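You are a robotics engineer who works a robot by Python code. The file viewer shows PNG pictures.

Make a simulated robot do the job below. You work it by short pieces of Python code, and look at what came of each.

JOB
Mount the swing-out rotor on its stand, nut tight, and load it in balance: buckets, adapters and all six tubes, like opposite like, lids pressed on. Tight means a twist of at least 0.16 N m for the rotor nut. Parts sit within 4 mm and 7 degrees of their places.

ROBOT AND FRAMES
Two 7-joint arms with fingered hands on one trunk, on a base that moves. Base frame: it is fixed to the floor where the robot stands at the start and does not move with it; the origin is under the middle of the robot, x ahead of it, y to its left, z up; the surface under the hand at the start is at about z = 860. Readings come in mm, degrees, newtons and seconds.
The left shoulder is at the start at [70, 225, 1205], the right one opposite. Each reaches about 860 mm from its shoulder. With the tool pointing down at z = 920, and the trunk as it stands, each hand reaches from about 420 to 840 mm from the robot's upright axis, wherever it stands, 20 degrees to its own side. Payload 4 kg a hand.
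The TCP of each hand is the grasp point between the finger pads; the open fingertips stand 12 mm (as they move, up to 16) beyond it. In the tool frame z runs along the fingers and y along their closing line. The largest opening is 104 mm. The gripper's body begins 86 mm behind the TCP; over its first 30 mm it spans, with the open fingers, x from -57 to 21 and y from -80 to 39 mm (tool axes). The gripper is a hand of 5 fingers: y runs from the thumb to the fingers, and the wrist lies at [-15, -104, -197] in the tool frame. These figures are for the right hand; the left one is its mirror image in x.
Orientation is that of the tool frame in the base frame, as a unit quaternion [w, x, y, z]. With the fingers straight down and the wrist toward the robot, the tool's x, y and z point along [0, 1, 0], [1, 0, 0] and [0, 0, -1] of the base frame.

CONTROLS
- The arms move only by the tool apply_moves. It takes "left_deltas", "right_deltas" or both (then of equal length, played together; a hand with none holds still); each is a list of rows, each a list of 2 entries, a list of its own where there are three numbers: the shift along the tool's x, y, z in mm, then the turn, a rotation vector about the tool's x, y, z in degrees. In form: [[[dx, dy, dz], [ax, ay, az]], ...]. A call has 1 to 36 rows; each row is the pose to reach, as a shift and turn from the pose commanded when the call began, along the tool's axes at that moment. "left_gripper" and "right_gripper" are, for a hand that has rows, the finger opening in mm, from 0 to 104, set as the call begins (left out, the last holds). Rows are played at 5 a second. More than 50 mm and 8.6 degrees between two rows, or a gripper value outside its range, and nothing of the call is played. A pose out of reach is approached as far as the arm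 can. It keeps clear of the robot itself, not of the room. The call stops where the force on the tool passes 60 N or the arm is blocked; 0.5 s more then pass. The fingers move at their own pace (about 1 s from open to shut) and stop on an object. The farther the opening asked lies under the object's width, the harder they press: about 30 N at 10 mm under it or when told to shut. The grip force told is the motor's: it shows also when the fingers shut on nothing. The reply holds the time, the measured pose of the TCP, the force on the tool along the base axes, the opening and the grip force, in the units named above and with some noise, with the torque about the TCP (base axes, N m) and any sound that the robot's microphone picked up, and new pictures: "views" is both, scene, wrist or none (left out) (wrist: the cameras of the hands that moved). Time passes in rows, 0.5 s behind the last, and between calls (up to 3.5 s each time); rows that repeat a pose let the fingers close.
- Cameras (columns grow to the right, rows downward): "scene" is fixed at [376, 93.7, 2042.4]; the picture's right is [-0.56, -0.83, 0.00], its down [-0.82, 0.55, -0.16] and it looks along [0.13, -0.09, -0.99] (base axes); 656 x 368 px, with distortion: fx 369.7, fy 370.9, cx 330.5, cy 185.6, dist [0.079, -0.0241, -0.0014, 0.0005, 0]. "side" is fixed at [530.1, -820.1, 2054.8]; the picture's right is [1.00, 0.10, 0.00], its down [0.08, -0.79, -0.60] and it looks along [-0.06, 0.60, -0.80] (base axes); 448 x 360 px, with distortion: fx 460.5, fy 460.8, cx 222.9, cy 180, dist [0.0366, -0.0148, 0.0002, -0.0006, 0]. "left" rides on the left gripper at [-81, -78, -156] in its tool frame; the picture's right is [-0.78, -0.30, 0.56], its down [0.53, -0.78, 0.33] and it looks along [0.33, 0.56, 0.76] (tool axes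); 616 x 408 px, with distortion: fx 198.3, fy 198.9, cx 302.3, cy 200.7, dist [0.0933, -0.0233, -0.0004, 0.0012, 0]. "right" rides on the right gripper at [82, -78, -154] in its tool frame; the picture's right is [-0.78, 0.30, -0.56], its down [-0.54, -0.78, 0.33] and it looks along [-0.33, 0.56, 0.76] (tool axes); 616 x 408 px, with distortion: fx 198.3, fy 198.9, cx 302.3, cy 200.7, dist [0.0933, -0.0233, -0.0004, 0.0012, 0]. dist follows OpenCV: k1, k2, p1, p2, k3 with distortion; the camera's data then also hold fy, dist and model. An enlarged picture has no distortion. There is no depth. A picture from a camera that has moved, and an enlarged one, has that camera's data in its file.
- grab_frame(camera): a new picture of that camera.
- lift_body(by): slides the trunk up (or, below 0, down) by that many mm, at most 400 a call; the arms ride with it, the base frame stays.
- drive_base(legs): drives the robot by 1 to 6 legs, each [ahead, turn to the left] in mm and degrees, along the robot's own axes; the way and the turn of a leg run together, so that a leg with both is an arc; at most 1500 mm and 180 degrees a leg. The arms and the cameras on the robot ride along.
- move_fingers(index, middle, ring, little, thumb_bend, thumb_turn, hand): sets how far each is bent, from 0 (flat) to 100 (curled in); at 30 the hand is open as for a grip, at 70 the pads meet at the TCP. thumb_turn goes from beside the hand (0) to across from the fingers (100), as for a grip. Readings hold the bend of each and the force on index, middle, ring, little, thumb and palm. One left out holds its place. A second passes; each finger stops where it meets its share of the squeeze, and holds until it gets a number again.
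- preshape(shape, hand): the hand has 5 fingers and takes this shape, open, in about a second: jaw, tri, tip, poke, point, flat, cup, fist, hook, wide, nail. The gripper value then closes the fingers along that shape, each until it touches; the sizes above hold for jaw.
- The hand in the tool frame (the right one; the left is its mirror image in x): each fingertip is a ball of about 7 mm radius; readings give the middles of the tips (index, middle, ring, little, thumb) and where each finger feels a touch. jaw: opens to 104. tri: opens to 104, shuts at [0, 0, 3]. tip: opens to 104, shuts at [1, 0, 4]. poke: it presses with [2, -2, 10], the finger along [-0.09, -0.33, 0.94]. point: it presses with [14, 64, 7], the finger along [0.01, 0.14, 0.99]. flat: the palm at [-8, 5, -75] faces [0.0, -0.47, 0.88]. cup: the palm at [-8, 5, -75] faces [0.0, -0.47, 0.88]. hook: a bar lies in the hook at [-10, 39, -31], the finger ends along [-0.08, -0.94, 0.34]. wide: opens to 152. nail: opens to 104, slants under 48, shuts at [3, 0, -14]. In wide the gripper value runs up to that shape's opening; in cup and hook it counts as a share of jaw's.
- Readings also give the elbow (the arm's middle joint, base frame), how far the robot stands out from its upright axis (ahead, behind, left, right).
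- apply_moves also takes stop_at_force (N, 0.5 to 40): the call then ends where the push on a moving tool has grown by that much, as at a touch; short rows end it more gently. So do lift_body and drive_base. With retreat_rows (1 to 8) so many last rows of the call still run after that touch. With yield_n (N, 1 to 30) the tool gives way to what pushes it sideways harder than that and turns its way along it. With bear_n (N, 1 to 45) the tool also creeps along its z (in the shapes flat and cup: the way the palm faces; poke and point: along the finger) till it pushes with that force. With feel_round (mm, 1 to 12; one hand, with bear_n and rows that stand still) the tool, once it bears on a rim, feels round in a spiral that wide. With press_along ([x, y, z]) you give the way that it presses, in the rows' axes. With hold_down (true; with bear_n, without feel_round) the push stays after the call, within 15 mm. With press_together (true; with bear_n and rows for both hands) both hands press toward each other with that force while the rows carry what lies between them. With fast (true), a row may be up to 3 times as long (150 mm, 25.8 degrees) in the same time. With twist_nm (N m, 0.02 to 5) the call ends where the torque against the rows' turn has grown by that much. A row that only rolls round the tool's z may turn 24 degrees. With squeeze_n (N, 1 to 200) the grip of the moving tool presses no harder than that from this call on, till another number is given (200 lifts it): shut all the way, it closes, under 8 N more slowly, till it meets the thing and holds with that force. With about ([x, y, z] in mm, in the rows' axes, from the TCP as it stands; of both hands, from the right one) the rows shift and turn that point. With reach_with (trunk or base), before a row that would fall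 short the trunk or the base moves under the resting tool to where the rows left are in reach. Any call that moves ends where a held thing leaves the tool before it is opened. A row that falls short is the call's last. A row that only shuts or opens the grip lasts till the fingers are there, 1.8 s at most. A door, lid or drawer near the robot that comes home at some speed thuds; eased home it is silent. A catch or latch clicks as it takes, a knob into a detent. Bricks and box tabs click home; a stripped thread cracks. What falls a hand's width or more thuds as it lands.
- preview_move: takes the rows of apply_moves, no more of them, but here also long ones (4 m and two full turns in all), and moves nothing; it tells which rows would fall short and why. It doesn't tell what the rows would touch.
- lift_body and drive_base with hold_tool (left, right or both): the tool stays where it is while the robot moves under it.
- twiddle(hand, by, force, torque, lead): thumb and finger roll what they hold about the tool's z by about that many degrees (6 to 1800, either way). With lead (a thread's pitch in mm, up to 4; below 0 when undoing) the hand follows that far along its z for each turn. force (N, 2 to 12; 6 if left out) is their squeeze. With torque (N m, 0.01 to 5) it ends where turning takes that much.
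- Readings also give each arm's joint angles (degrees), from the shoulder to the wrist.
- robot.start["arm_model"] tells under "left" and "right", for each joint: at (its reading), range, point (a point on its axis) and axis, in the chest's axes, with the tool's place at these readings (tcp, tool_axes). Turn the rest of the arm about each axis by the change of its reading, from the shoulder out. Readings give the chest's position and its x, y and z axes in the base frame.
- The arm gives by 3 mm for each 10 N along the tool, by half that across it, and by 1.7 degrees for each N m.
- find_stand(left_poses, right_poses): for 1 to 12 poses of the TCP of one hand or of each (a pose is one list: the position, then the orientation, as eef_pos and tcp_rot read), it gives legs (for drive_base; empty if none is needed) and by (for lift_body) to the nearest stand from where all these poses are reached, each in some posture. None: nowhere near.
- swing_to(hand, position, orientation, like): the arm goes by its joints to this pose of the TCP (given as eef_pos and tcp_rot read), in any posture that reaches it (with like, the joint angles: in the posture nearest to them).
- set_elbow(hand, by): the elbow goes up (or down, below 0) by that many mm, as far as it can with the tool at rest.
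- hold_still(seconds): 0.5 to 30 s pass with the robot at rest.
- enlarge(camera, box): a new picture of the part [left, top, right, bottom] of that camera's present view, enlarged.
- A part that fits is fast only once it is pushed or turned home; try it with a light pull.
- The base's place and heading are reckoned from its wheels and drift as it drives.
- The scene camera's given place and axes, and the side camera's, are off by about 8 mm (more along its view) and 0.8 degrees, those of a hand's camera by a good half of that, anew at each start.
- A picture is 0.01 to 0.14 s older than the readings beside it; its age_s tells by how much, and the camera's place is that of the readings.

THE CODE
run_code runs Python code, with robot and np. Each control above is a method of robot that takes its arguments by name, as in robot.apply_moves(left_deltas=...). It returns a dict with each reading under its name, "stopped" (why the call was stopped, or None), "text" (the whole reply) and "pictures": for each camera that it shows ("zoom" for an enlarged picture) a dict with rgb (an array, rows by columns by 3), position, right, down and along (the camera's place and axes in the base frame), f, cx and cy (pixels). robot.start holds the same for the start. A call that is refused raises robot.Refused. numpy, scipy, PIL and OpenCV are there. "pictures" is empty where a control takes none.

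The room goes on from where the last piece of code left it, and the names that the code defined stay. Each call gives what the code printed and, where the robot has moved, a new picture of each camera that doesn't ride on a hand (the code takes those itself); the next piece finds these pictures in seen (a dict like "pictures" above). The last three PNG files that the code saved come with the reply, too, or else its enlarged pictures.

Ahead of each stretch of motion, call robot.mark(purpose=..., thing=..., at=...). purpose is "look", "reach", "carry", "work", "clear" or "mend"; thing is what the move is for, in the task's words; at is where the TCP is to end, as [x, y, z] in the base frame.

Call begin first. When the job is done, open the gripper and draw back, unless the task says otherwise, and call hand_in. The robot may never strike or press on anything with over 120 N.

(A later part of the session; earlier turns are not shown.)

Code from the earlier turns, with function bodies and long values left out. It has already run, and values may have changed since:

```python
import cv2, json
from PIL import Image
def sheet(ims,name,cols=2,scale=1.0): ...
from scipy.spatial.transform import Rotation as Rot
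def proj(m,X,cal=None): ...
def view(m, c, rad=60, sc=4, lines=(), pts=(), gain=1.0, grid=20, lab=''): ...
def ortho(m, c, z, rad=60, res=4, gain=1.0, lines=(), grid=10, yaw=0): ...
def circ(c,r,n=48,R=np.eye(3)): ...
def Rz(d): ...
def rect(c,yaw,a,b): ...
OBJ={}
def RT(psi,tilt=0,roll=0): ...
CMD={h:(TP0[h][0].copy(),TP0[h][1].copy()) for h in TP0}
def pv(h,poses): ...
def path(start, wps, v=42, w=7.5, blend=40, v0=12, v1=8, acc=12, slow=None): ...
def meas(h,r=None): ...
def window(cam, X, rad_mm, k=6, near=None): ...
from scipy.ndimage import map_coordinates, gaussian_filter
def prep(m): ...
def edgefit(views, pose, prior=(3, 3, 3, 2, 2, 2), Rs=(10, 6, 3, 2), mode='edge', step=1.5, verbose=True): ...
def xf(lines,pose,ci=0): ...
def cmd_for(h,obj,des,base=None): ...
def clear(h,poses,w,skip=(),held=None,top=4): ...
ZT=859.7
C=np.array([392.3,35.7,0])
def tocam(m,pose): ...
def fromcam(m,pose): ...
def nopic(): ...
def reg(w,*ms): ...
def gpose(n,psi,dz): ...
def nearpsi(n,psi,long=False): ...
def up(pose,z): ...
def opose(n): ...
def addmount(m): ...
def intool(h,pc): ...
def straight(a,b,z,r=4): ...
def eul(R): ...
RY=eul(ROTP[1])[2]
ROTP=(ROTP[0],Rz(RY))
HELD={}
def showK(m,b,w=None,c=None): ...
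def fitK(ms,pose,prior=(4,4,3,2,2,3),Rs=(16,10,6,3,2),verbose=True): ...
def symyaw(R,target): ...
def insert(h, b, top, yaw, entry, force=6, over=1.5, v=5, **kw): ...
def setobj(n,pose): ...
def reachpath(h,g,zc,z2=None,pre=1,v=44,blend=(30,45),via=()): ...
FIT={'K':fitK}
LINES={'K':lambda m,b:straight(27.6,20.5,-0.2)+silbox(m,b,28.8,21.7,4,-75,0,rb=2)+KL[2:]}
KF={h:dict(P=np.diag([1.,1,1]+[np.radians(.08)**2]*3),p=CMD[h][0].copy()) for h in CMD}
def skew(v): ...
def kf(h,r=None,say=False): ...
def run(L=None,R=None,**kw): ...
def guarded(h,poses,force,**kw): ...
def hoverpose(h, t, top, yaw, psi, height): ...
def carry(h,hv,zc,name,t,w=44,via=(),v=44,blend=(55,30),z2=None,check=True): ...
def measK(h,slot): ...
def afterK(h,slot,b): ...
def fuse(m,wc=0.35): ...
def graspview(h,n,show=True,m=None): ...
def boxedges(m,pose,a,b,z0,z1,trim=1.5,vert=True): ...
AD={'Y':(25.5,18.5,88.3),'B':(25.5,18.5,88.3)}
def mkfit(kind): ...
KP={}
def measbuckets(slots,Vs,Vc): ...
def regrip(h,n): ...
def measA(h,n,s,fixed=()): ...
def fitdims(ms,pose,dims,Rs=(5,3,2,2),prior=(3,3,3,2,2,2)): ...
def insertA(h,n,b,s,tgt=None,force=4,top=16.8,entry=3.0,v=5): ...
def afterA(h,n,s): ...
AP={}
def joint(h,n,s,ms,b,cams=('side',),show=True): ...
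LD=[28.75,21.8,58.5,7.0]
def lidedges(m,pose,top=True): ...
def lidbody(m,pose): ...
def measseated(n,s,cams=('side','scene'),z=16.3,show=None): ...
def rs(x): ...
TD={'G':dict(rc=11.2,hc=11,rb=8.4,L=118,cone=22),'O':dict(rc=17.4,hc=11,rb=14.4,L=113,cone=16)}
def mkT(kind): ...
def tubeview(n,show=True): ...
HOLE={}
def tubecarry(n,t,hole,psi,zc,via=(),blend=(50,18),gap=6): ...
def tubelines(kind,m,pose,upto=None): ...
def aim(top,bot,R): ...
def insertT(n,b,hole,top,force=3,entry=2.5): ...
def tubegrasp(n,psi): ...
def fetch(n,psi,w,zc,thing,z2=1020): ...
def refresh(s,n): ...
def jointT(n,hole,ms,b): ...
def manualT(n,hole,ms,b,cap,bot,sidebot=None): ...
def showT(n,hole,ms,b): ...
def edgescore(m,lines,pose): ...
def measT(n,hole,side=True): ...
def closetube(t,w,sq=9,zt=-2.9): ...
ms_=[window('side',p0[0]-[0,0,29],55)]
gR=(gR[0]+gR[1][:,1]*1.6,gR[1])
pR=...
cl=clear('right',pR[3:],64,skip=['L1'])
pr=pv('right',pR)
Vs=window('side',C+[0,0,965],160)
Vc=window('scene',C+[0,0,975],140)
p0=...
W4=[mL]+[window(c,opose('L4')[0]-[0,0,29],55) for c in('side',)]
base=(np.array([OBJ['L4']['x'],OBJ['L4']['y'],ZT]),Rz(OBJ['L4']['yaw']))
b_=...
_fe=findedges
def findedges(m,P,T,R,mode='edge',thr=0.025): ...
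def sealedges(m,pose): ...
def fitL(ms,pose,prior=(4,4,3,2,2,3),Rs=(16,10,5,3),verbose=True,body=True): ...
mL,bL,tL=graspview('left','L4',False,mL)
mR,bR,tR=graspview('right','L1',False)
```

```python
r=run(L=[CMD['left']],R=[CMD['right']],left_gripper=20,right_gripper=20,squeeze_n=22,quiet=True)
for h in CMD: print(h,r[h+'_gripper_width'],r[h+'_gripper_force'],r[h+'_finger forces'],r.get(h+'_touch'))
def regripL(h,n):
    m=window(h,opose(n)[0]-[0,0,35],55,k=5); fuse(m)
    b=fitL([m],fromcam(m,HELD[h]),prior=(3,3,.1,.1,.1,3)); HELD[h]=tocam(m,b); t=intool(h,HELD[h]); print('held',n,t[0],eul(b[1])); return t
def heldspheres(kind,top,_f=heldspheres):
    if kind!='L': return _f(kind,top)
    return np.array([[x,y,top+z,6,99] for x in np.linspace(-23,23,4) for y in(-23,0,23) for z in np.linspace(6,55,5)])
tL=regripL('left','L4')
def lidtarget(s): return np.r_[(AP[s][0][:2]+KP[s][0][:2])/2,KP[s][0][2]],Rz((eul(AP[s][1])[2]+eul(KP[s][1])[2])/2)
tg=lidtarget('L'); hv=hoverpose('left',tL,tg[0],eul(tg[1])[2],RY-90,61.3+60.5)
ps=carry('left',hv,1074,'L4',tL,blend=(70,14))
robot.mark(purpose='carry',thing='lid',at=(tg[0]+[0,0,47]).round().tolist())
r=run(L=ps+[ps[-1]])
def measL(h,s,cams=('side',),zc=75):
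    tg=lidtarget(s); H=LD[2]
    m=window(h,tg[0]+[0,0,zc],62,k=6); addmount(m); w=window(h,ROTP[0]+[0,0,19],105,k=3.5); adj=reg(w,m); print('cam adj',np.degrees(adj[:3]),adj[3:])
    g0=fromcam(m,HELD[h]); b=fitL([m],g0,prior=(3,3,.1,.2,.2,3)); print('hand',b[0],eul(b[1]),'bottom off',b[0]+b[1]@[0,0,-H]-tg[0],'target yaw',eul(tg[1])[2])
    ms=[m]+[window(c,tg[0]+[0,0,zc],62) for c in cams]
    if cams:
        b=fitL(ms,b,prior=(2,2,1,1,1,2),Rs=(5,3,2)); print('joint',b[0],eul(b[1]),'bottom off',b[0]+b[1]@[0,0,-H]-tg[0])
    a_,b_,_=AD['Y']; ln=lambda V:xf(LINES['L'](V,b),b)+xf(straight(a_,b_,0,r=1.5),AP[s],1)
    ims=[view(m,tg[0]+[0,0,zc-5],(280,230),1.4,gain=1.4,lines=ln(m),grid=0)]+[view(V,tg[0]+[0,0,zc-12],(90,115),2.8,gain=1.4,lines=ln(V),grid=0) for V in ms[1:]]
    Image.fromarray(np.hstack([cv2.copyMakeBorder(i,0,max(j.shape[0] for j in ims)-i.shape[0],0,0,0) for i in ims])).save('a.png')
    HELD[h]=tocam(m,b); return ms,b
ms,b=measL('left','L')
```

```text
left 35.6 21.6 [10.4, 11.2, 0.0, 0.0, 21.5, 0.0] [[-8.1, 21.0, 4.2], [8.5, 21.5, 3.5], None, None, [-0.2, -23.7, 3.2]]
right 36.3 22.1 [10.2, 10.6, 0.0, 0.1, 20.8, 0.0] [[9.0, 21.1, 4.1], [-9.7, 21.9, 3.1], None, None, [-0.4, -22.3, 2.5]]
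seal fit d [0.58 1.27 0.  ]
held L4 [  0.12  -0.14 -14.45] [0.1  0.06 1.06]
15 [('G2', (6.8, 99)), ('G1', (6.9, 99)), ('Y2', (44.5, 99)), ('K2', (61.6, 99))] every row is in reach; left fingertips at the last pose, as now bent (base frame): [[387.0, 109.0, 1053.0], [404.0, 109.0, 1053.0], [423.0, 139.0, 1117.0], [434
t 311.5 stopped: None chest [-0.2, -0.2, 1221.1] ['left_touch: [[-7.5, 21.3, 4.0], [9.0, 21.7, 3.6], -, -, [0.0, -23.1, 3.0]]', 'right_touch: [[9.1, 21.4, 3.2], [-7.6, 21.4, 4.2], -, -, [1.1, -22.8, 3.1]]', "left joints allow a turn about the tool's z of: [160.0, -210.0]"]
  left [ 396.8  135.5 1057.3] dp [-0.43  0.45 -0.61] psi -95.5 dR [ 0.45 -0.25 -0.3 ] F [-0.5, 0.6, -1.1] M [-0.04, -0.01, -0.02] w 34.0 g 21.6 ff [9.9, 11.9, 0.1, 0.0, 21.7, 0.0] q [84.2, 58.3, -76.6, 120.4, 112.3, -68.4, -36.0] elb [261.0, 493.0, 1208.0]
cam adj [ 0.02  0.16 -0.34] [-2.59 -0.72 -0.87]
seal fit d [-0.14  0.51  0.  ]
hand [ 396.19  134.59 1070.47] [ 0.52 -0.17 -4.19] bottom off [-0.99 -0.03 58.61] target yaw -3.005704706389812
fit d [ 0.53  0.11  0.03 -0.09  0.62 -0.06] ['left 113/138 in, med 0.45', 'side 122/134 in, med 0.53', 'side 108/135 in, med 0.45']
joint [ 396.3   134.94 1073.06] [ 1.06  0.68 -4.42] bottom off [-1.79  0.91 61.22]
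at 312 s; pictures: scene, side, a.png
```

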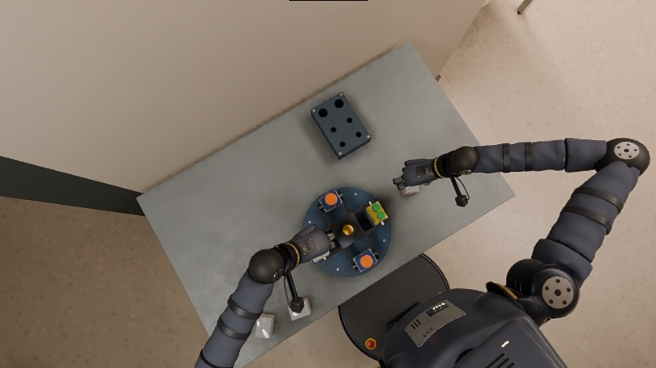

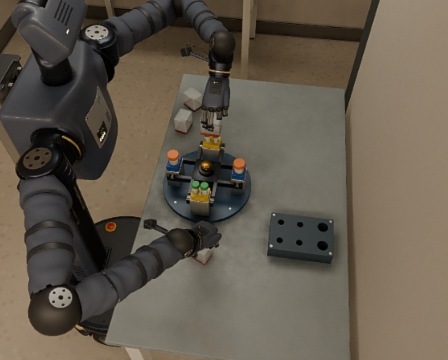

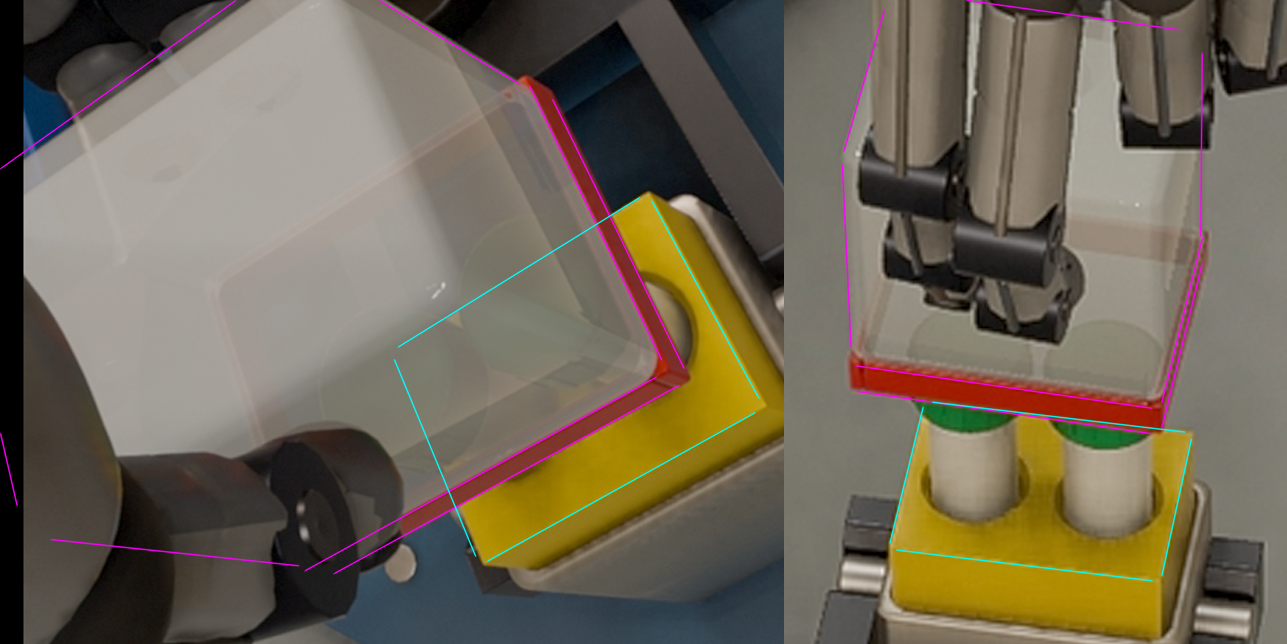

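```python
def lidpose(s,off,tilt,yaw):
    tg=lidtarget(s); R=Rot.from_rotvec(np.radians([tilt[0],tilt[1],0])).as_matrix()@Rz(yaw); return tg[0]+off+R@[0,0,LD[2]],R
def insertL(h,b,s,force=4,over=1.0,entry=56.5):
    tg=lidtarget(s); H=LD[2]; Rd=Rz(symyaw(b[1],eul(tg[1])[2]))
    w=[cmd_for(h,b,(tg[0]+[0,0,H+z],Rd)) for z in(entry,-over)]; zr=w[1][0][2]+over
    ps=path(CMD[h],w,v=5,v0=2,v1=2,acc=2,blend=0.7,slow=lambda p,s0,s1:2.5 if (p[2]-zr>51 or 13<p[2]-zr<20) else 9); print('rows',len(ps),'first shift',w[0][0]-CMD[h][0])
    r=guarded(h,ps,force); print('bottom over rim by command',CMD[h][0][2]-zr); return r
def seeL(h,s,cams=('side',)):
    tg=lidtarget(s); m=window(h,tg[0]+[0,0,15],55,k=6); w=window(h,ROTP[0]+[0,0,19],105,k=3.5); reg(w,m)
    g0=fromcam(m,HELD[h]); print('bottom by grip',g0[0]+g0[1]@[0,0,-LD[2]]-tg[0])
    ms=[m]+[window(c,tg[0]+[0,0,15],55) for c in cams]; p0=(tg[0]+[0,0,LD[2]],Rz(symyaw(g0[1],eul(tg[1])[2])))
    ims=[view(m,tg[0]+[0,0,15],(260,220),1.4,gain=1.4,lines=xf(lidedges(m,p0),p0),grid=0)]+[view(V,tg[0]+[0,0,15],(85,100),3.1,gain=1.4,lines=xf(lidedges(V,p0),p0),grid=0) for V in ms[1:]]
    Image.fromarray(np.hstack([cv2.copyMakeBorder(i,0,max(j.shape[0] for j in ims)-i.shape[0],0,0,0) for i in ims])).save('a.png'); return ms
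bb=lidpose('L',[-1.55,0.6,60.4],(0.75,0.25),-4.3); HELD['left']=tocam(ms[0],bb)
r=insertL('left',bb,'L'); ms=seeL('left','L')
```

```text
rows 17 first shift [ 1.35  0.04 -3.89]
t 315.3 stopped: None chest [-0.4, -0.4, 1221.1] ['left_touch: [[-8.8, 21.8, 3.8], [8.4, 19.6, 4.1], -, -, [-0.8, -23.1, 3.4]]', 'right_touch: [[9.0, 21.0, 4.2], [-7.6, 21.7, 3.7], -, -, [1.1, -23.2, 3.6]]', "left joints allow a turn about the tool's z of: [170.0, -170.0]"]
  left [399.3 132.9 996.4] dp [ 0.85 -2.24  0.05] psi -94.0 dR [ 0.37  0.18 -0.08] F [-0.3, 0.0, 3.3] M [0.04, 0.0, 0.0] w 34.1 g 21.9 ff [10.6, 11.1, 0.0, 0.0, 21.9, 0.0] q [76.5, 59.4, -79.5, 120.8, 105.5, -61.7, -38.6] elb [249.6, 499.6, 1181.8]
bottom over rim by command -1.0
bottom by grip [0.13 1.29 0.41]
at 315 s; pictures: scene, side, a.png
```

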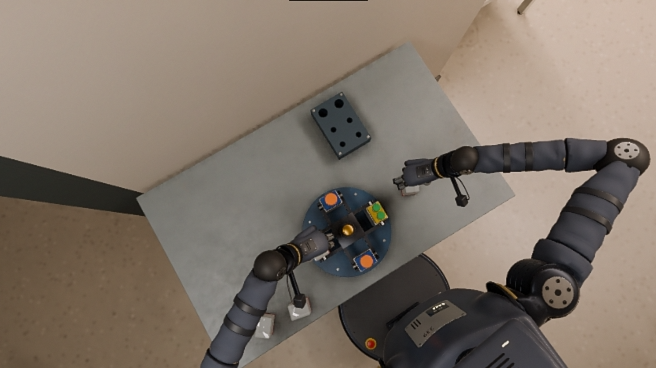

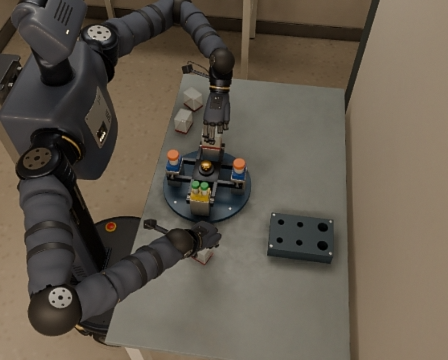

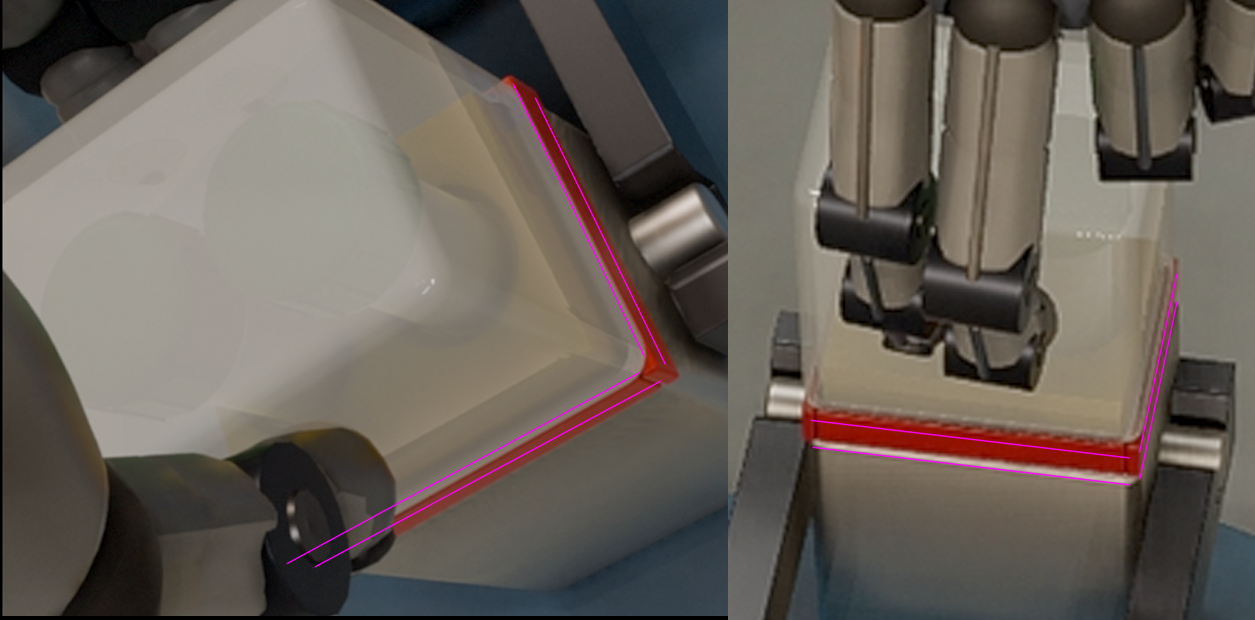

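```python
def press(h,d=(0,0,0),N=15,rows=7):
    p,R=CMD[h]; p=p+np.array(d,float)
    r=run(**{'L' if h=='left' else 'R':[(p,R)]*rows},bear_n=N); 
    print([l for l in r['text'].split('\n') if 'sound' in l or 'click' in l or 'heard' in l])
    CMD[h]=(np.array([p[0],p[1],meas(h,r)[0][2]]),R); KF[h]['P'][2,2]+=9; return r
robot.mark(purpose='work',thing='lid',at=CMD['left'][0].round().tolist())
r=press('left',(0,-1.2,0),15); print(r['text']); ms=seeL('left','L')
```

```text
t 316.8 stopped: None chest [-0.6, -0.8, 1220.4] ['left_mean force: [0.42, 1.62, 13.05]', 'left_touch: [[-9.4, 18.9, 4.1], [8.4, 19.6, 3.8], -, -, [-0.1, -25.0, 2.5]]', 'right_mean force: [0.12, 0.01, -0.44]', 'right_touch: [[9.2, 20.9, 3.6], [-8.7, 20.7, 3.9], -, -, [1.0, -22.9, 3.3]]', "left joints allow a turn about the tool's z of: [170.0, -160.0]", 'heard: snap']
  left [400.3 133.2 994. ] dp [ 1.85 -0.74 -2.35] psi -93.9 dR [ 0.35 -0.28  0.03] F [0.0, 1.4, 14.9] M [0.14, -0.03, -0.02] w 35.1 g 21.5 ff [10.8, 11.4, 0.0, 0.0, 23.8, 0.0] q [76.2, 59.2, -79.6, 120.8, 104.8, -61.4, -38.5] elb [251.7, 495.7, 1184.5]
['heard: snap']
time: 316.8
left_eef_pos: [400.3, 133.2, 994.0]
left_tcp_rot: [0.003, 0.999, -0.034, 0.005]
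left_wrist_force: [0.0, 1.4, 14.9]
left_mean force: [0.42, 1.62, 13.05]
left_moment: [0.14, -0.03, -0.02]
left_gripper_width: 35.1
left_gripper_force: 21.5
left_shape: tri
left_bend: [57.0, 57.0, 100.0, 100.0, 55.0, 100.0]
left_finger forces: [10.8, 11.4, 0.0, 0.0, 23.8, 0.0]
left_fingertips: [[-8.2, 23.4, 3.6], [8.1, 24.5, 3.4], [25.1, -3.6, -66.0], [36.8, -6.2, -69.5], [0.0, -28.4, 3.1]]
left_touch: [[-9.4, 18.9, 4.1], [8.4, 19.6, 3.8], -, -, [-0.1, -25.0, 2.5]]
left_joint angles: [76.2, 59.2, -79.6, 120.8, 104.8, -61.4, -38.5]
left_elbow: [251.7, 495.7, 1184.5]
right_eef_pos: [405.7, -210.6, 905.6]
right_tcp_rot: [0.0, 0.228, 0.974, 0.001]
right_wrist_force: [-0.4, -0.7, -0.9]
right_mean force: [0.12, 0.01, -0.44]
right_moment: [0.0, -0.01, 0.04]
right_gripper_width: 35.2
right_gripper_force: 21.6
right_shape: tri
right_bend: [56.0, 56.0, 100.0, 100.0, 55.0, 100.0]
right_finger forces: [10.7, 11.1, 0.1, 0.0, 21.8, 0.0]
right_fingertips: [[8.6, 26.2, 4.2], [-8.1, 25.9, 3.9], [-25.1, -5.1, -66.8], [-37.5, -5.3, -71.2], [1.0, -26.7, 2.9]]
right_touch: [[9.2, 20.9, 3.6], [-8.7, 20.7, 3.9], -, -, [1.0, -22.9, 3.3]]
right_joint angles: [96.1, 71.4, -121.6, 123.9, 87.1, -31.2, -16.2]
right_elbow: [190.8, -529.7, 1224.7]
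left joints allow a turn about the tool's z of: [170.0, -160.0]
trunk travel left (down, up): [-715.0, 225.0]
robot x, y, heading: [2.9, -0.8, -0.2]
stands out: [472.0, 270.0, 567.0, 607.0]
chest position: [-0.6, -0.8, 1220.4]
chest axes: [[1.0, 0.0, 0.0006], [0.0, 1.0, 0.0002], [-0.0006, -0.0002, 1.0]]
heard: snap
bottom by grip [ 0.91 -0.73 -1.52]
at 317 s; pictures: scene, side, a.png
```

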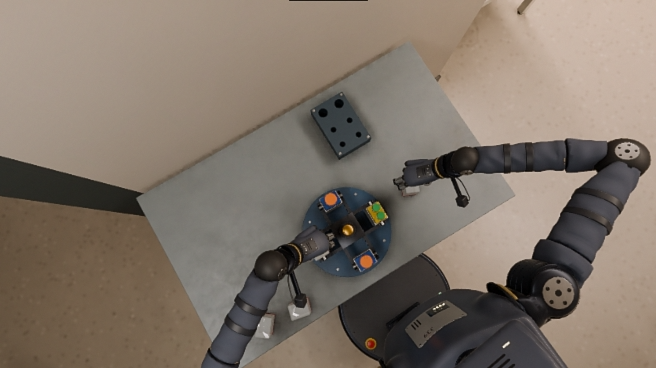

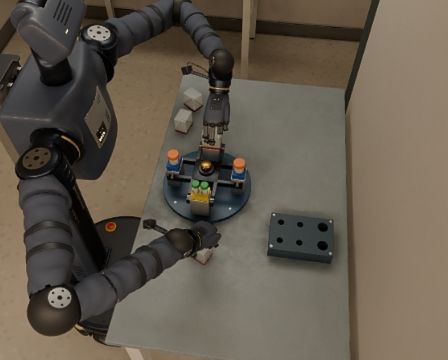

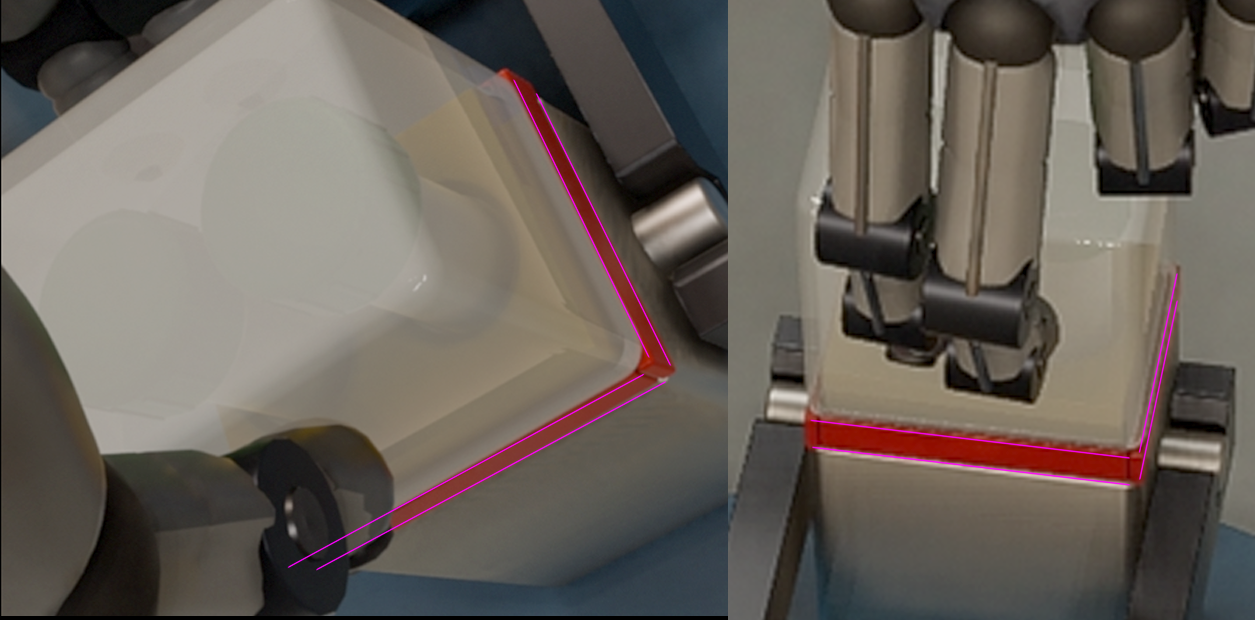

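```python
def lidon(n,s): setobj(n,(lidtarget(s)[0]+[0,0,LD[2]],lidtarget(s)[1]))
lidon('L4','L')
def leave(h,zc,rest,blend):
    p,R=CMD[h]; st=(p+[0,0,1.2],R); return [st]+path(st,[up(st,zc)]+rest,v=44,w=8,v0=9,v1=4,acc=11,blend=blend)
gL=gpose('L3',nearpsi('L3',-130),13.5); gL=(gL[0]+gL[1][:,1]*0.6,gL[1])
pL=leave('left',1052,[([330,300,1045],RT(-118)),up(gL,1000),gL],[22,50,40])
cl=clear('left',pL[4:],64,skip=['L3']); pr=pv('left',pL); print(len(pL),cl,pr[:60]); assert cl[0][1][0]>8 and pr.startswith('every')
robot.mark(purpose='reach',thing='lid',at=gL[0].round().tolist())
r=run(L=pL,left_gripper=64)
mL,bL,tL=graspview('left','L3',False)
tR=regripL('right','L1')
tg=lidtarget('R'); hv=hoverpose('right',tR,tg[0],eul(tg[1])[2],RY+90,61.3+60.5)
ps=carry('right',hv,1070,'L1',tR,blend=(45,12)); nopic()
```

```text
15 [('L2', (25.1, 4)), ('L4', (26.1, 5)), ('G1', (33.9, 5)), ('table', (35.8, 2))] every row is in reach; left fingertips at the last pose, as 
t 320.3 stopped: None chest [-0.4, 0.6, 1220.8] ['right_touch: [[9.1, 21.2, 3.8], [-7.7, 20.5, 4.3], -, -, [1.4, -22.8, 3.5]]', "left joints allow a turn about the tool's z of: [100.0, -90.0]"]
  left [298.3 392.5 900.7] dp [ 1.56  0.06 -6.8 ] psi -129.2 dR [ 0.22 -0.08  0.24] F [-0.2, -0.3, 0.2] M [-0.01, 0.03, 0.02] w 63.3 g 0.0 ff [0.0, 0.1, 0.1, 0.0, 0.1, 0.0] q [57.8, 87.9, -79.4, 108.7, 116.8, -83.8, -115.4] elb [98.3, 552.5, 1205.6]
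seal fit d [-0.2  -2.16  0.03]
L3 fit [296.92 390.74 921.03] [  0.05  -0.01 -39.68] top centre in tool [  0.84   1.57 -19.58] axes [ 1.    0.01 -0.  ]
seal fit d [-0.77  1.51  0.  ]
held L1 [  2.23  -0.58 -15.76] [ -0.04   0.12 -26.53]
11 [('G4', (6.6, 99)), ('G3', (6.9, 99)), ('Y1', (44.4, 99)), ('K4', (61.9, 99))] every row is in reach; right fingertips at the last pose, as now bent (base frame): [[381.0, -38.0, 1053.0], [398.0, -39.0, 1053.0], [414.0, -71.0, 1123.0], [42
at 320 s; pictures: scene, side, a.png
```

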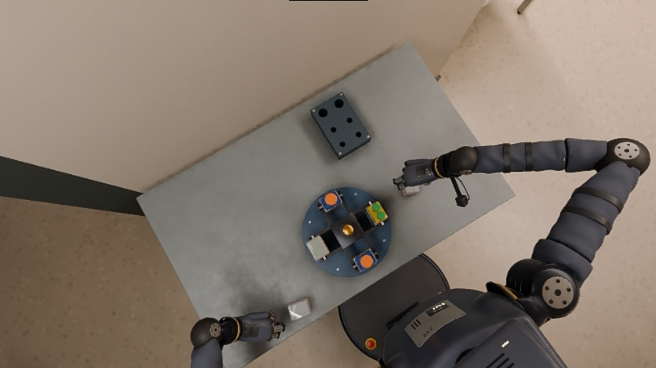

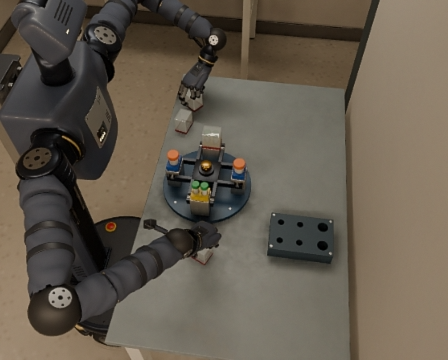

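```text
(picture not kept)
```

```python
for p in ps: print(p[0], eul(p[1]))
robot.mark(purpose='carry',thing='lid',at=[float(x) for x in ps[-1][0]])
r=run(R=ps+[ps[-1]])
ms,b=measL('right','R')
```

```text
[ 404.97 -209.38  919.13] [ -0.02   0.02 153.74]
[ 404.97 -209.38  942.24] [ -0.02   0.02 153.74]
[ 404.97 -209.38  975.12] [ -0.02   0.02 153.74]
[ 404.97 -209.38 1015.85] [ -0.02   0.02 153.74]
[ 404.06 -200.97 1055.56] [ -0.02   0.02 155.12]
[ 400.14 -164.47 1070.  ] [ -0.01   0.01 161.1 ]
[ 396.35 -129.25 1070.  ] [ -0.01   0.01 166.87]
[ 393.29 -100.82 1070.  ] [ -0.01   0.   171.53]
[ 390.96  -79.17 1070.  ] [ -0.     0.   175.07]
[ 389.55  -66.11 1064.89] [ -0.     0.   177.21]
[ 389.4   -64.67 1056.98] [ -0.     0.   177.45]
t 323.1 stopped: None chest [-0.3, -0.4, 1223.6] ['right_touch: [[9.2, 22.3, 4.2], [-9.8, 21.0, 4.3], -, -, [0.9, -21.4, 3.2]]', "right joints allow a turn about the tool's z of: [200.0, -180.0]"]
  right [ 388.6  -65.4 1057. ] dp [-0.8  -0.73  0.02] psi 87.4 dR [ 0.11 -0.   -0.09] F [-0.3, 0.4, -0.8] M [-0.01, 0.01, -0.03] w 34.6 g 22.0 ff [10.7, 10.7, 0.1, 0.0, 21.3, 0.0] q [109.0, 48.5, -105.8, 124.2, 111.4, -46.3, -19.5] elb [289.9, -461.0, 1296.1]
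cam adj [-0.06  0.02 -0.17] [-0.54  1.42 -0.21]
seal fit d [ 1.43 -0.13  0.  ]
hand [ 389.02  -64.95 1072.3 ] [-0.02  0.05 -3.38] bottom off [ 1.83  0.18 60.06] target yaw -2.7903213623888417
fit d [-0.32  0.37  0.32 -0.5  -0.21  0.01] ['right 121/144 in, med 0.35', 'side 100/147 in, med 0.41', 'side 33/61 in, med 0.76']
joint [ 388.53  -63.23 1074.88] [-2.45  0.43 -3.23] bottom off [ 0.92 -0.7  62.69]
at 323 s; pictures: scene, side, a.png
```

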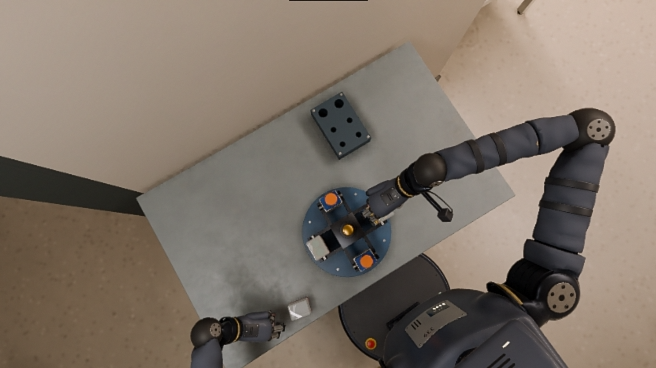

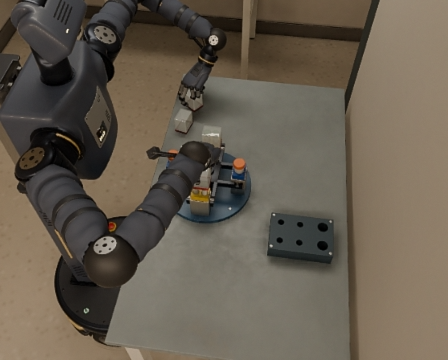

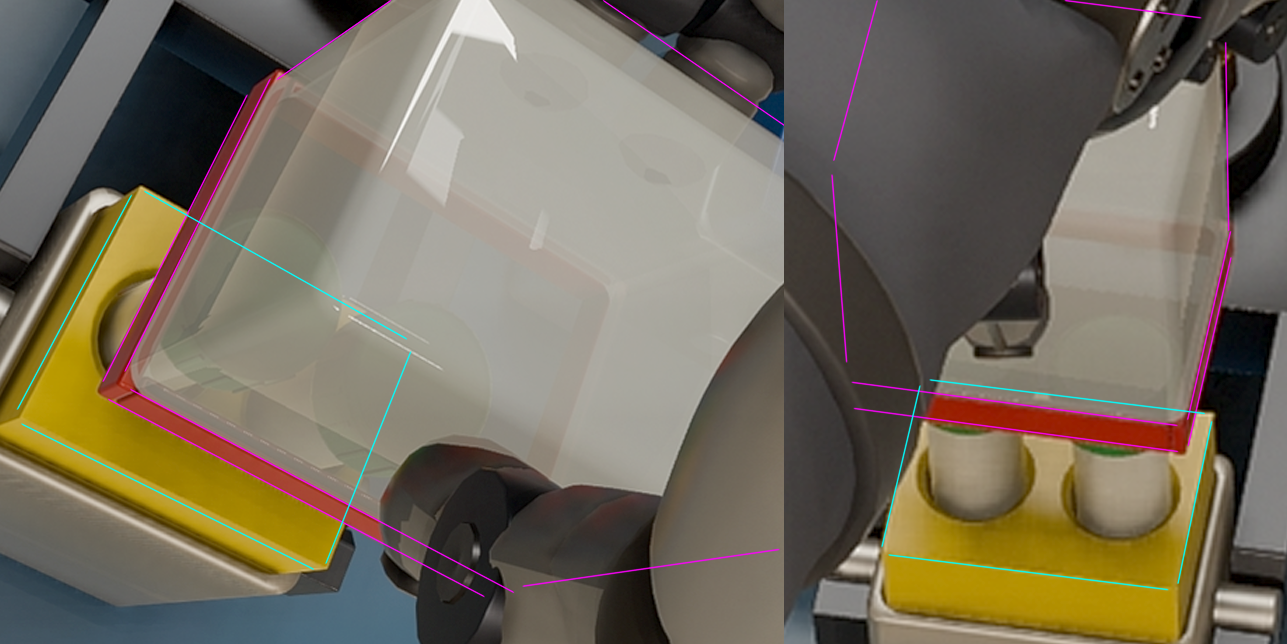

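```python
tg=lidtarget('R'); print(tg[0], AP['R'][0], KP['R'][0])
for z in (59,60.5,62):
    g=lidpose('R',np.array([1.5,0,z]),(0,0),-3.3)
    b1=fitL([ms[0]],g,prior=(3,3,.05,.1,.1,3)); print(z,'hand',b1[0]+b1[1]@[0,0,-LD[2]]-tg[0],eul(b1[1]))
g=lidpose('R',np.array([1.,0,61]),(0,0),-3.3)
b2=fitL(ms,g,prior=(2,2,1.5,.3,.3,2),Rs=(5,3,2)); print('joint',b2[0]+b2[1]@[0,0,-LD[2]]-tg[0],eul(b2[1]))
a_,b_,_=AD['Y']; ln=lambda V:xf(lidedges(V,b2),b2)+xf(straight(a_,b_,0,r=1.5),AP['R'],1)
ims=[view(ms[0],tg[0]+[0,0,70],(280,230),1.4,gain=1.4,lines=ln(ms[0]),grid=0),view(ms[1],tg[0]+[0,0,45],(70,70),4.6,gain=1.4,lines=ln(ms[1]),grid=0)]
Image.fromarray(np.hstack([cv2.copyMakeBorder(i,0,max(j.shape[0] for j in ims)-i.shape[0],0,0,0) for i in ims])).save('a.png')
```

```text
[387.15 -65.15 950.94] [387.26 -65.14 967.31] [387.04 -65.17 950.94]
seal fit d [0.62 0.44 0.  ]
59 hand [ 2.11  0.43 59.  ] [-0.01  0.01 -3.38]
seal fit d [0.24 0.09 0.  ]
60.5 hand [ 1.72  0.08 60.5 ] [-0.01  0.01 -3.38]
seal fit d [-0.15 -0.25  0.  ]
62 hand [ 1.34 -0.27 62.  ] [-0.01  0.01 -3.37]
fit d [-0.15  0.07  0.27 -0.13 -0.11 -0.03] ['right 97/123 in, med 0.29', 'side 99/142 in, med 0.45', 'side 45/56 in, med 0.46']
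joint [ 0.96 -0.71 63.6 ] [-0.3  -0.1  -3.51]
at 323 s; pictures: a.png
```

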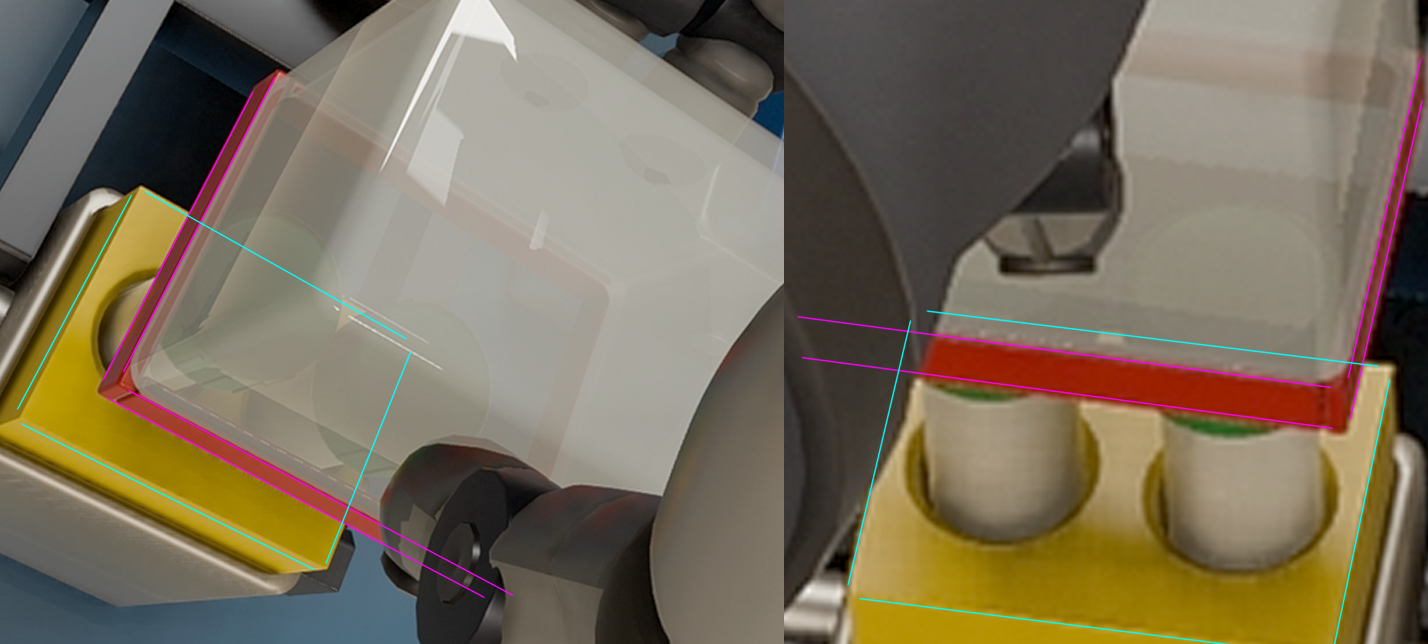

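```python
m=ms[0]
m2=window('right',tg[0]+[0,0,100],62,k=6); 
try:
    m2.__dict__.update({k:v for k,v in m.__dict__.items() if k in('adj','T','corr')})
except Exception as e: print(e)
print([k for k in m.__dict__])
bA=lidpose('R',np.array([1.3,-0.3,61.5]),(0,0),-3.4)
bB=lidpose('R',np.array([1.3,-0.3,61.5]),(-2.5,0),-3.4)
ims=[view(m,tg[0]+[0,0,90],(300,300),1.0,gain=1.5,lines=xf(lidbody(m,bA),bA)+xf(lidbody(m,bB),bB,1),grid=0)]
Image.fromarray(ims[0]).save('a.png')
```

```text
['rep', 'cam', 'f', 'pos', 'R', 'cx', 'cy', 'rgb', 'n', 'fs', 'cmd', 'read', 'adj', 'lg', 'valid', 'red']
at 323 s; pictures: a.png
```

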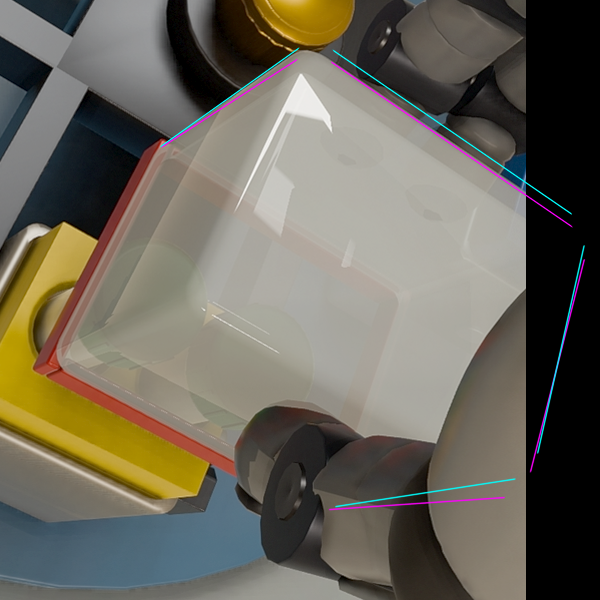

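```python
bb=lidpose('R',np.array([1.25,-0.4,61.8]),(-0.3,0),-3.4); HELD['right']=tocam(ms[0],bb)
robot.mark(purpose='carry',thing='lid',at=[388.0,-64.5,996.0])
r=insertL('right',bb,'R',over=1.5)
ms=seeL('right','R')
```

```text
rows 18 first shift [-1.26  0.18 -5.3 ]
t 327.5 stopped: stopped in row 18 (right hand): the force on the tool changed by as much as was asked; the commanded pose now lies on the row's line, as far along as the tool got chest [-0.4, -0.3, 1224.0] ['right_touch: [[8.1, 20.2, 3.9], [-9.4, 20.9, 3.6], -, -, [-0.2, -22.5, 2.6]]', "right joints allow a turn about the tool's z of: [150.0, -180.0]", 'heard: snap', "stopped in row 18 (right hand): the force on the tool changed by as much as was asked; the commanded pose now lies on the row's line, as far along as the tool got"]
  right [388.5 -64.4 995.1] dp [0.48 0.21 1.41] psi 87.9 dR [-0.08 -0.01 -0.12] F [0.2, 0.2, 2.0] M [0.03, -0.04, 0.03] w 34.0 g 22.7 ff [10.6, 10.8, 0.1, 0.0, 21.2, 0.0] q [102.5, 47.4, -110.7, 124.2, 102.5, -39.9, -19.4] elb [301.3, -458.8, 1266.6]
  resync [388.02 -64.61 995.1 ] short by [ 0.    0.   -1.41]
bottom over rim by command -0.09250405870398026
bottom by grip [0.17 0.62 0.32]
at 327 s; pictures: scene, side, a.png
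```

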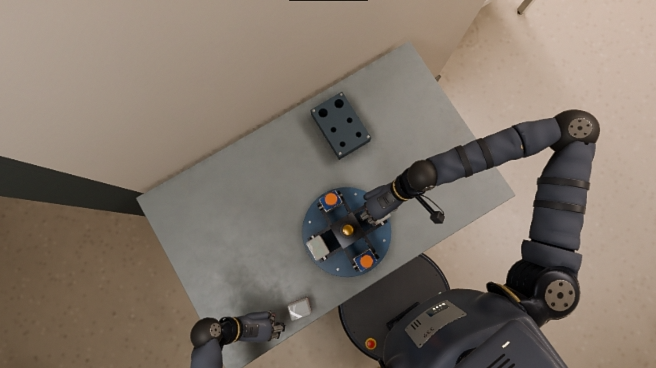

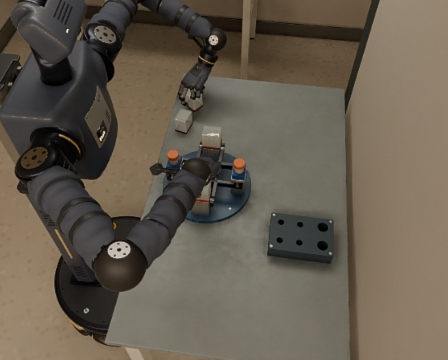

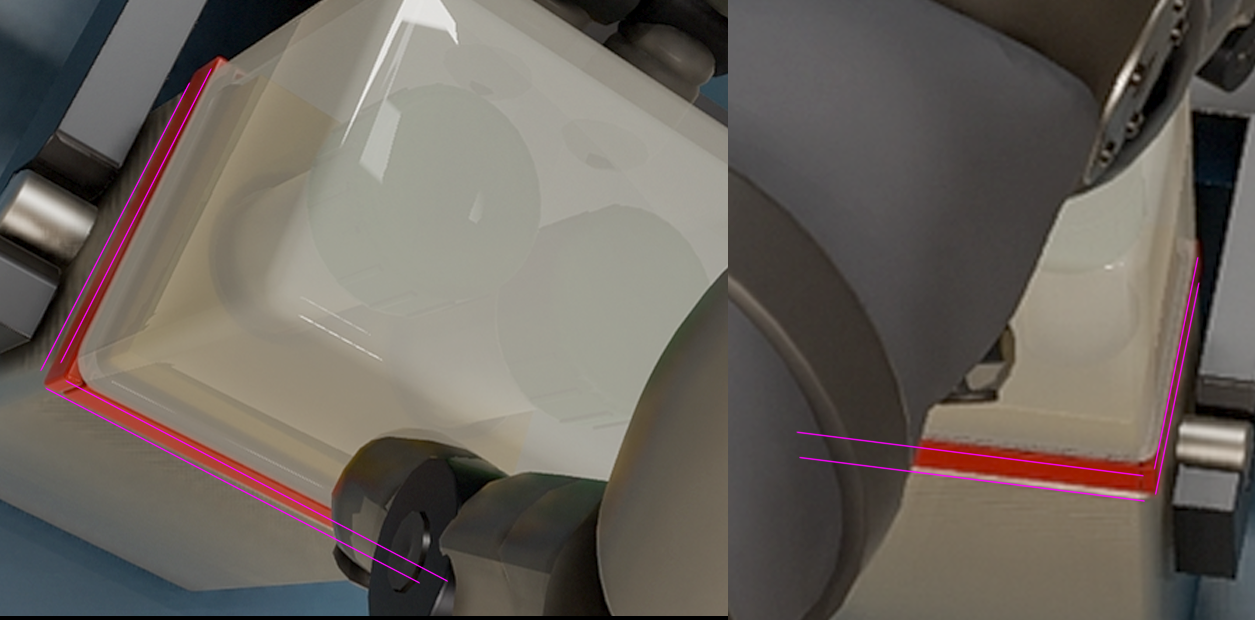

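```python
robot.mark(purpose='work',thing='lid',at=[388.0,-65.0,993.5])
r=press('right',(0,-0.4,0),15,rows=6)
ms=seeL('right','R')
```

```text
t 328.8 stopped: None chest [-0.3, -0.4, 1223.0] ['left_mean force: [-0.16, -0.12, 0.08]', 'right_mean force: [1.04, -0.66, 12.45]', 'right_touch: [[7.8, 21.6, 4.1], [-8.5, 20.3, 2.9], -, -, [0.2, -22.7, 3.0]]', "right joints allow a turn about the tool's z of: [150.0, -180.0]"]
  right [387.8 -63.6 993. ] dp [-0.22  1.41 -2.1 ] psi 87.7 dR [ 0.03 -0.35 -0.35] F [1.3, -1.6, 16.0] M [-0.08, 0.04, 0.03] w 34.8 g 21.9 ff [11.3, 11.7, 0.0, 0.1, 24.2, 0.1] q [102.1, 47.5, -110.8, 124.2, 101.9, -39.5, -19.3] elb [304.7, -456.2, 1263.9]
[]
bottom by grip [ 0.38  1.3  -1.22]
at 329 s; pictures: scene, side, a.png
```

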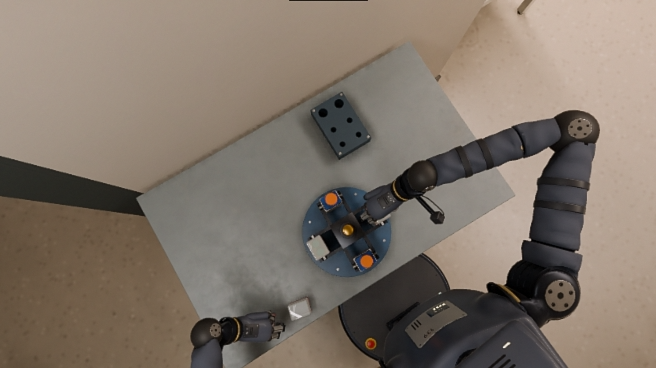

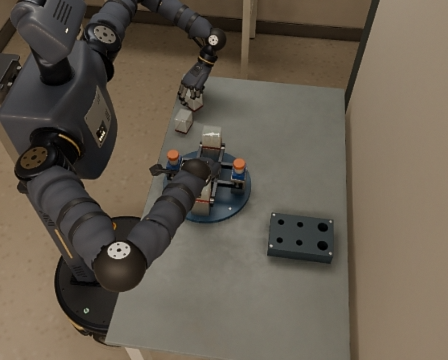

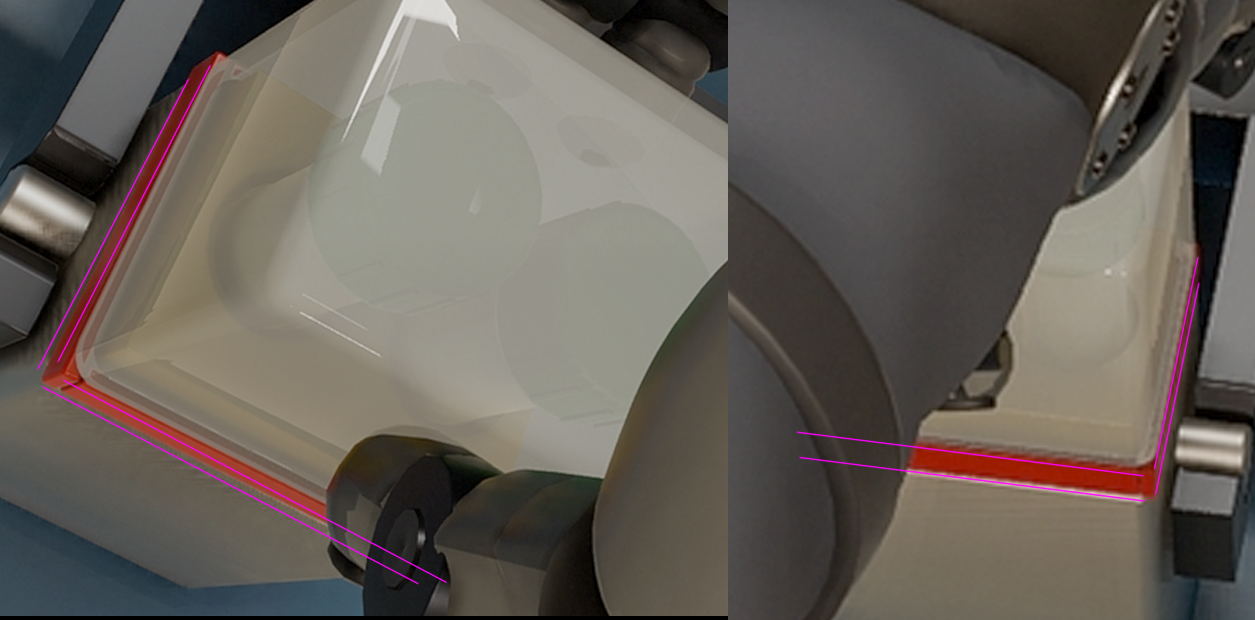

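```python
lidon('L1','R')
h='right'; print(CMD[h][0], KF[h].keys())
pR,RR=CMD[h]; CMD[h]=(pR-[0,0,5.5],RR)
st=(pR+[0,0,1.0],RR)
park=(np.array([430.,-300,1090]),RT(60))
psR=[st,st]+path(st,[up(st,1062),park],v=44,w=8,v0=9,v1=4,acc=11,blend=[22])
print(len(psR),clear('right',psR[2:],66),pv('right',psR)[:300])
for p in psR: print(p[0],eul(p[1]))
# left
m,b,t=graspview('left','L3')
print(CMD['left'][0], gpose('L3',nearpsi('L3',-129.5),13.5)[0], nearpsi('L3',-129.5), OBJ['L3'], OBJ['L2'])
```

```text
[388.02 -65.01 993.  ] dict_keys(['P', 'p'])
13 [('L1', (9.9, 11)), ('G3', (19.8, 2)), ('G4', (20.9, 5)), ('Y1', (34.3, 2))] every row is in reach; right fingertips at the last pose, as now bent (base frame): [[435.0, -274.0, 1085.0], [450.0, -283.0, 1085.0], [449.0, -317.0, 1155.0], [459.0, -323.0, 1160.0], [416.0, -324.0, 1086.0]]
[388.02 -65.01 994.  ] [ -0.31  -0.   178.06]
[388.02 -65.01 994.  ] [ -0.31  -0.   178.06]
[ 388.02  -65.01 1007.48] [ -0.31  -0.   178.06]
[ 388.02  -65.01 1030.85] [ -0.31  -0.   178.06]
[ 389.75  -74.69 1060.77] [ -0.29   0.   176.9 ]
[ 396.83 -114.28 1067.87] [ -0.24   0.01 172.18]
[ 404.11 -155.07 1072.73] [ -0.19   0.02 167.31]
[ 411.28 -195.21 1077.51] [ -0.14   0.02 162.51]
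[ 417.44 -229.66 1081.62] [ -0.09   0.02 158.4 ]
[ 422.38 -257.35 1084.92] [ -0.06   0.01 155.09]
[ 426.12 -278.29 1087.41] [ -0.03   0.01 152.59]
[ 428.65 -292.44 1089.1 ] [ -0.01   0.   150.9 ]
[ 430. -300. 1090.] [ -0.   0. 150.]
seal fit d [ 0.28 -2.03  0.04]
L3 fit [297.41 390.88 921.04] [  0.06  -0.01 -39.59] top centre in tool [  1.33   1.15 -19.69] axes [ 1.  0. -0.]
[296.99 392.45 901.25] [297.12 392.9  907.5 ] -129.39090430842185 {'x': np.float64(297.1246203026881), 'y': np.float64(392.9035742700832), 'yaw': np.float64(-39.39090430842187), 'a': np.float64(28.697886034725997), 'b': np.float64(21.675879918860023), 'z0': np.float64(860.277987682658), 'z1': np.float64(867.2397972634747), 'A': np.float64(27.15133765932525), 'B': np.float64(20.42383682469873), 'zt': 921.0} {'x': np.float64(279.27386176681927), 'y': np.float64(281.7241762763269), 'yaw': np.float64(74.58964137994718), 'a': np.float64(28.74844028297273), 'b': np.float64(21.82548201303715), 'z0': np.float64(860.2448504222474), 'z1': np.float64(867.3373683730802), 'A': np.float64(27.647056831739633), 'B': np.float64(20.15137936074649), 'zt': 921.0}
at 329 s; pictures: scene, side, a.png
```

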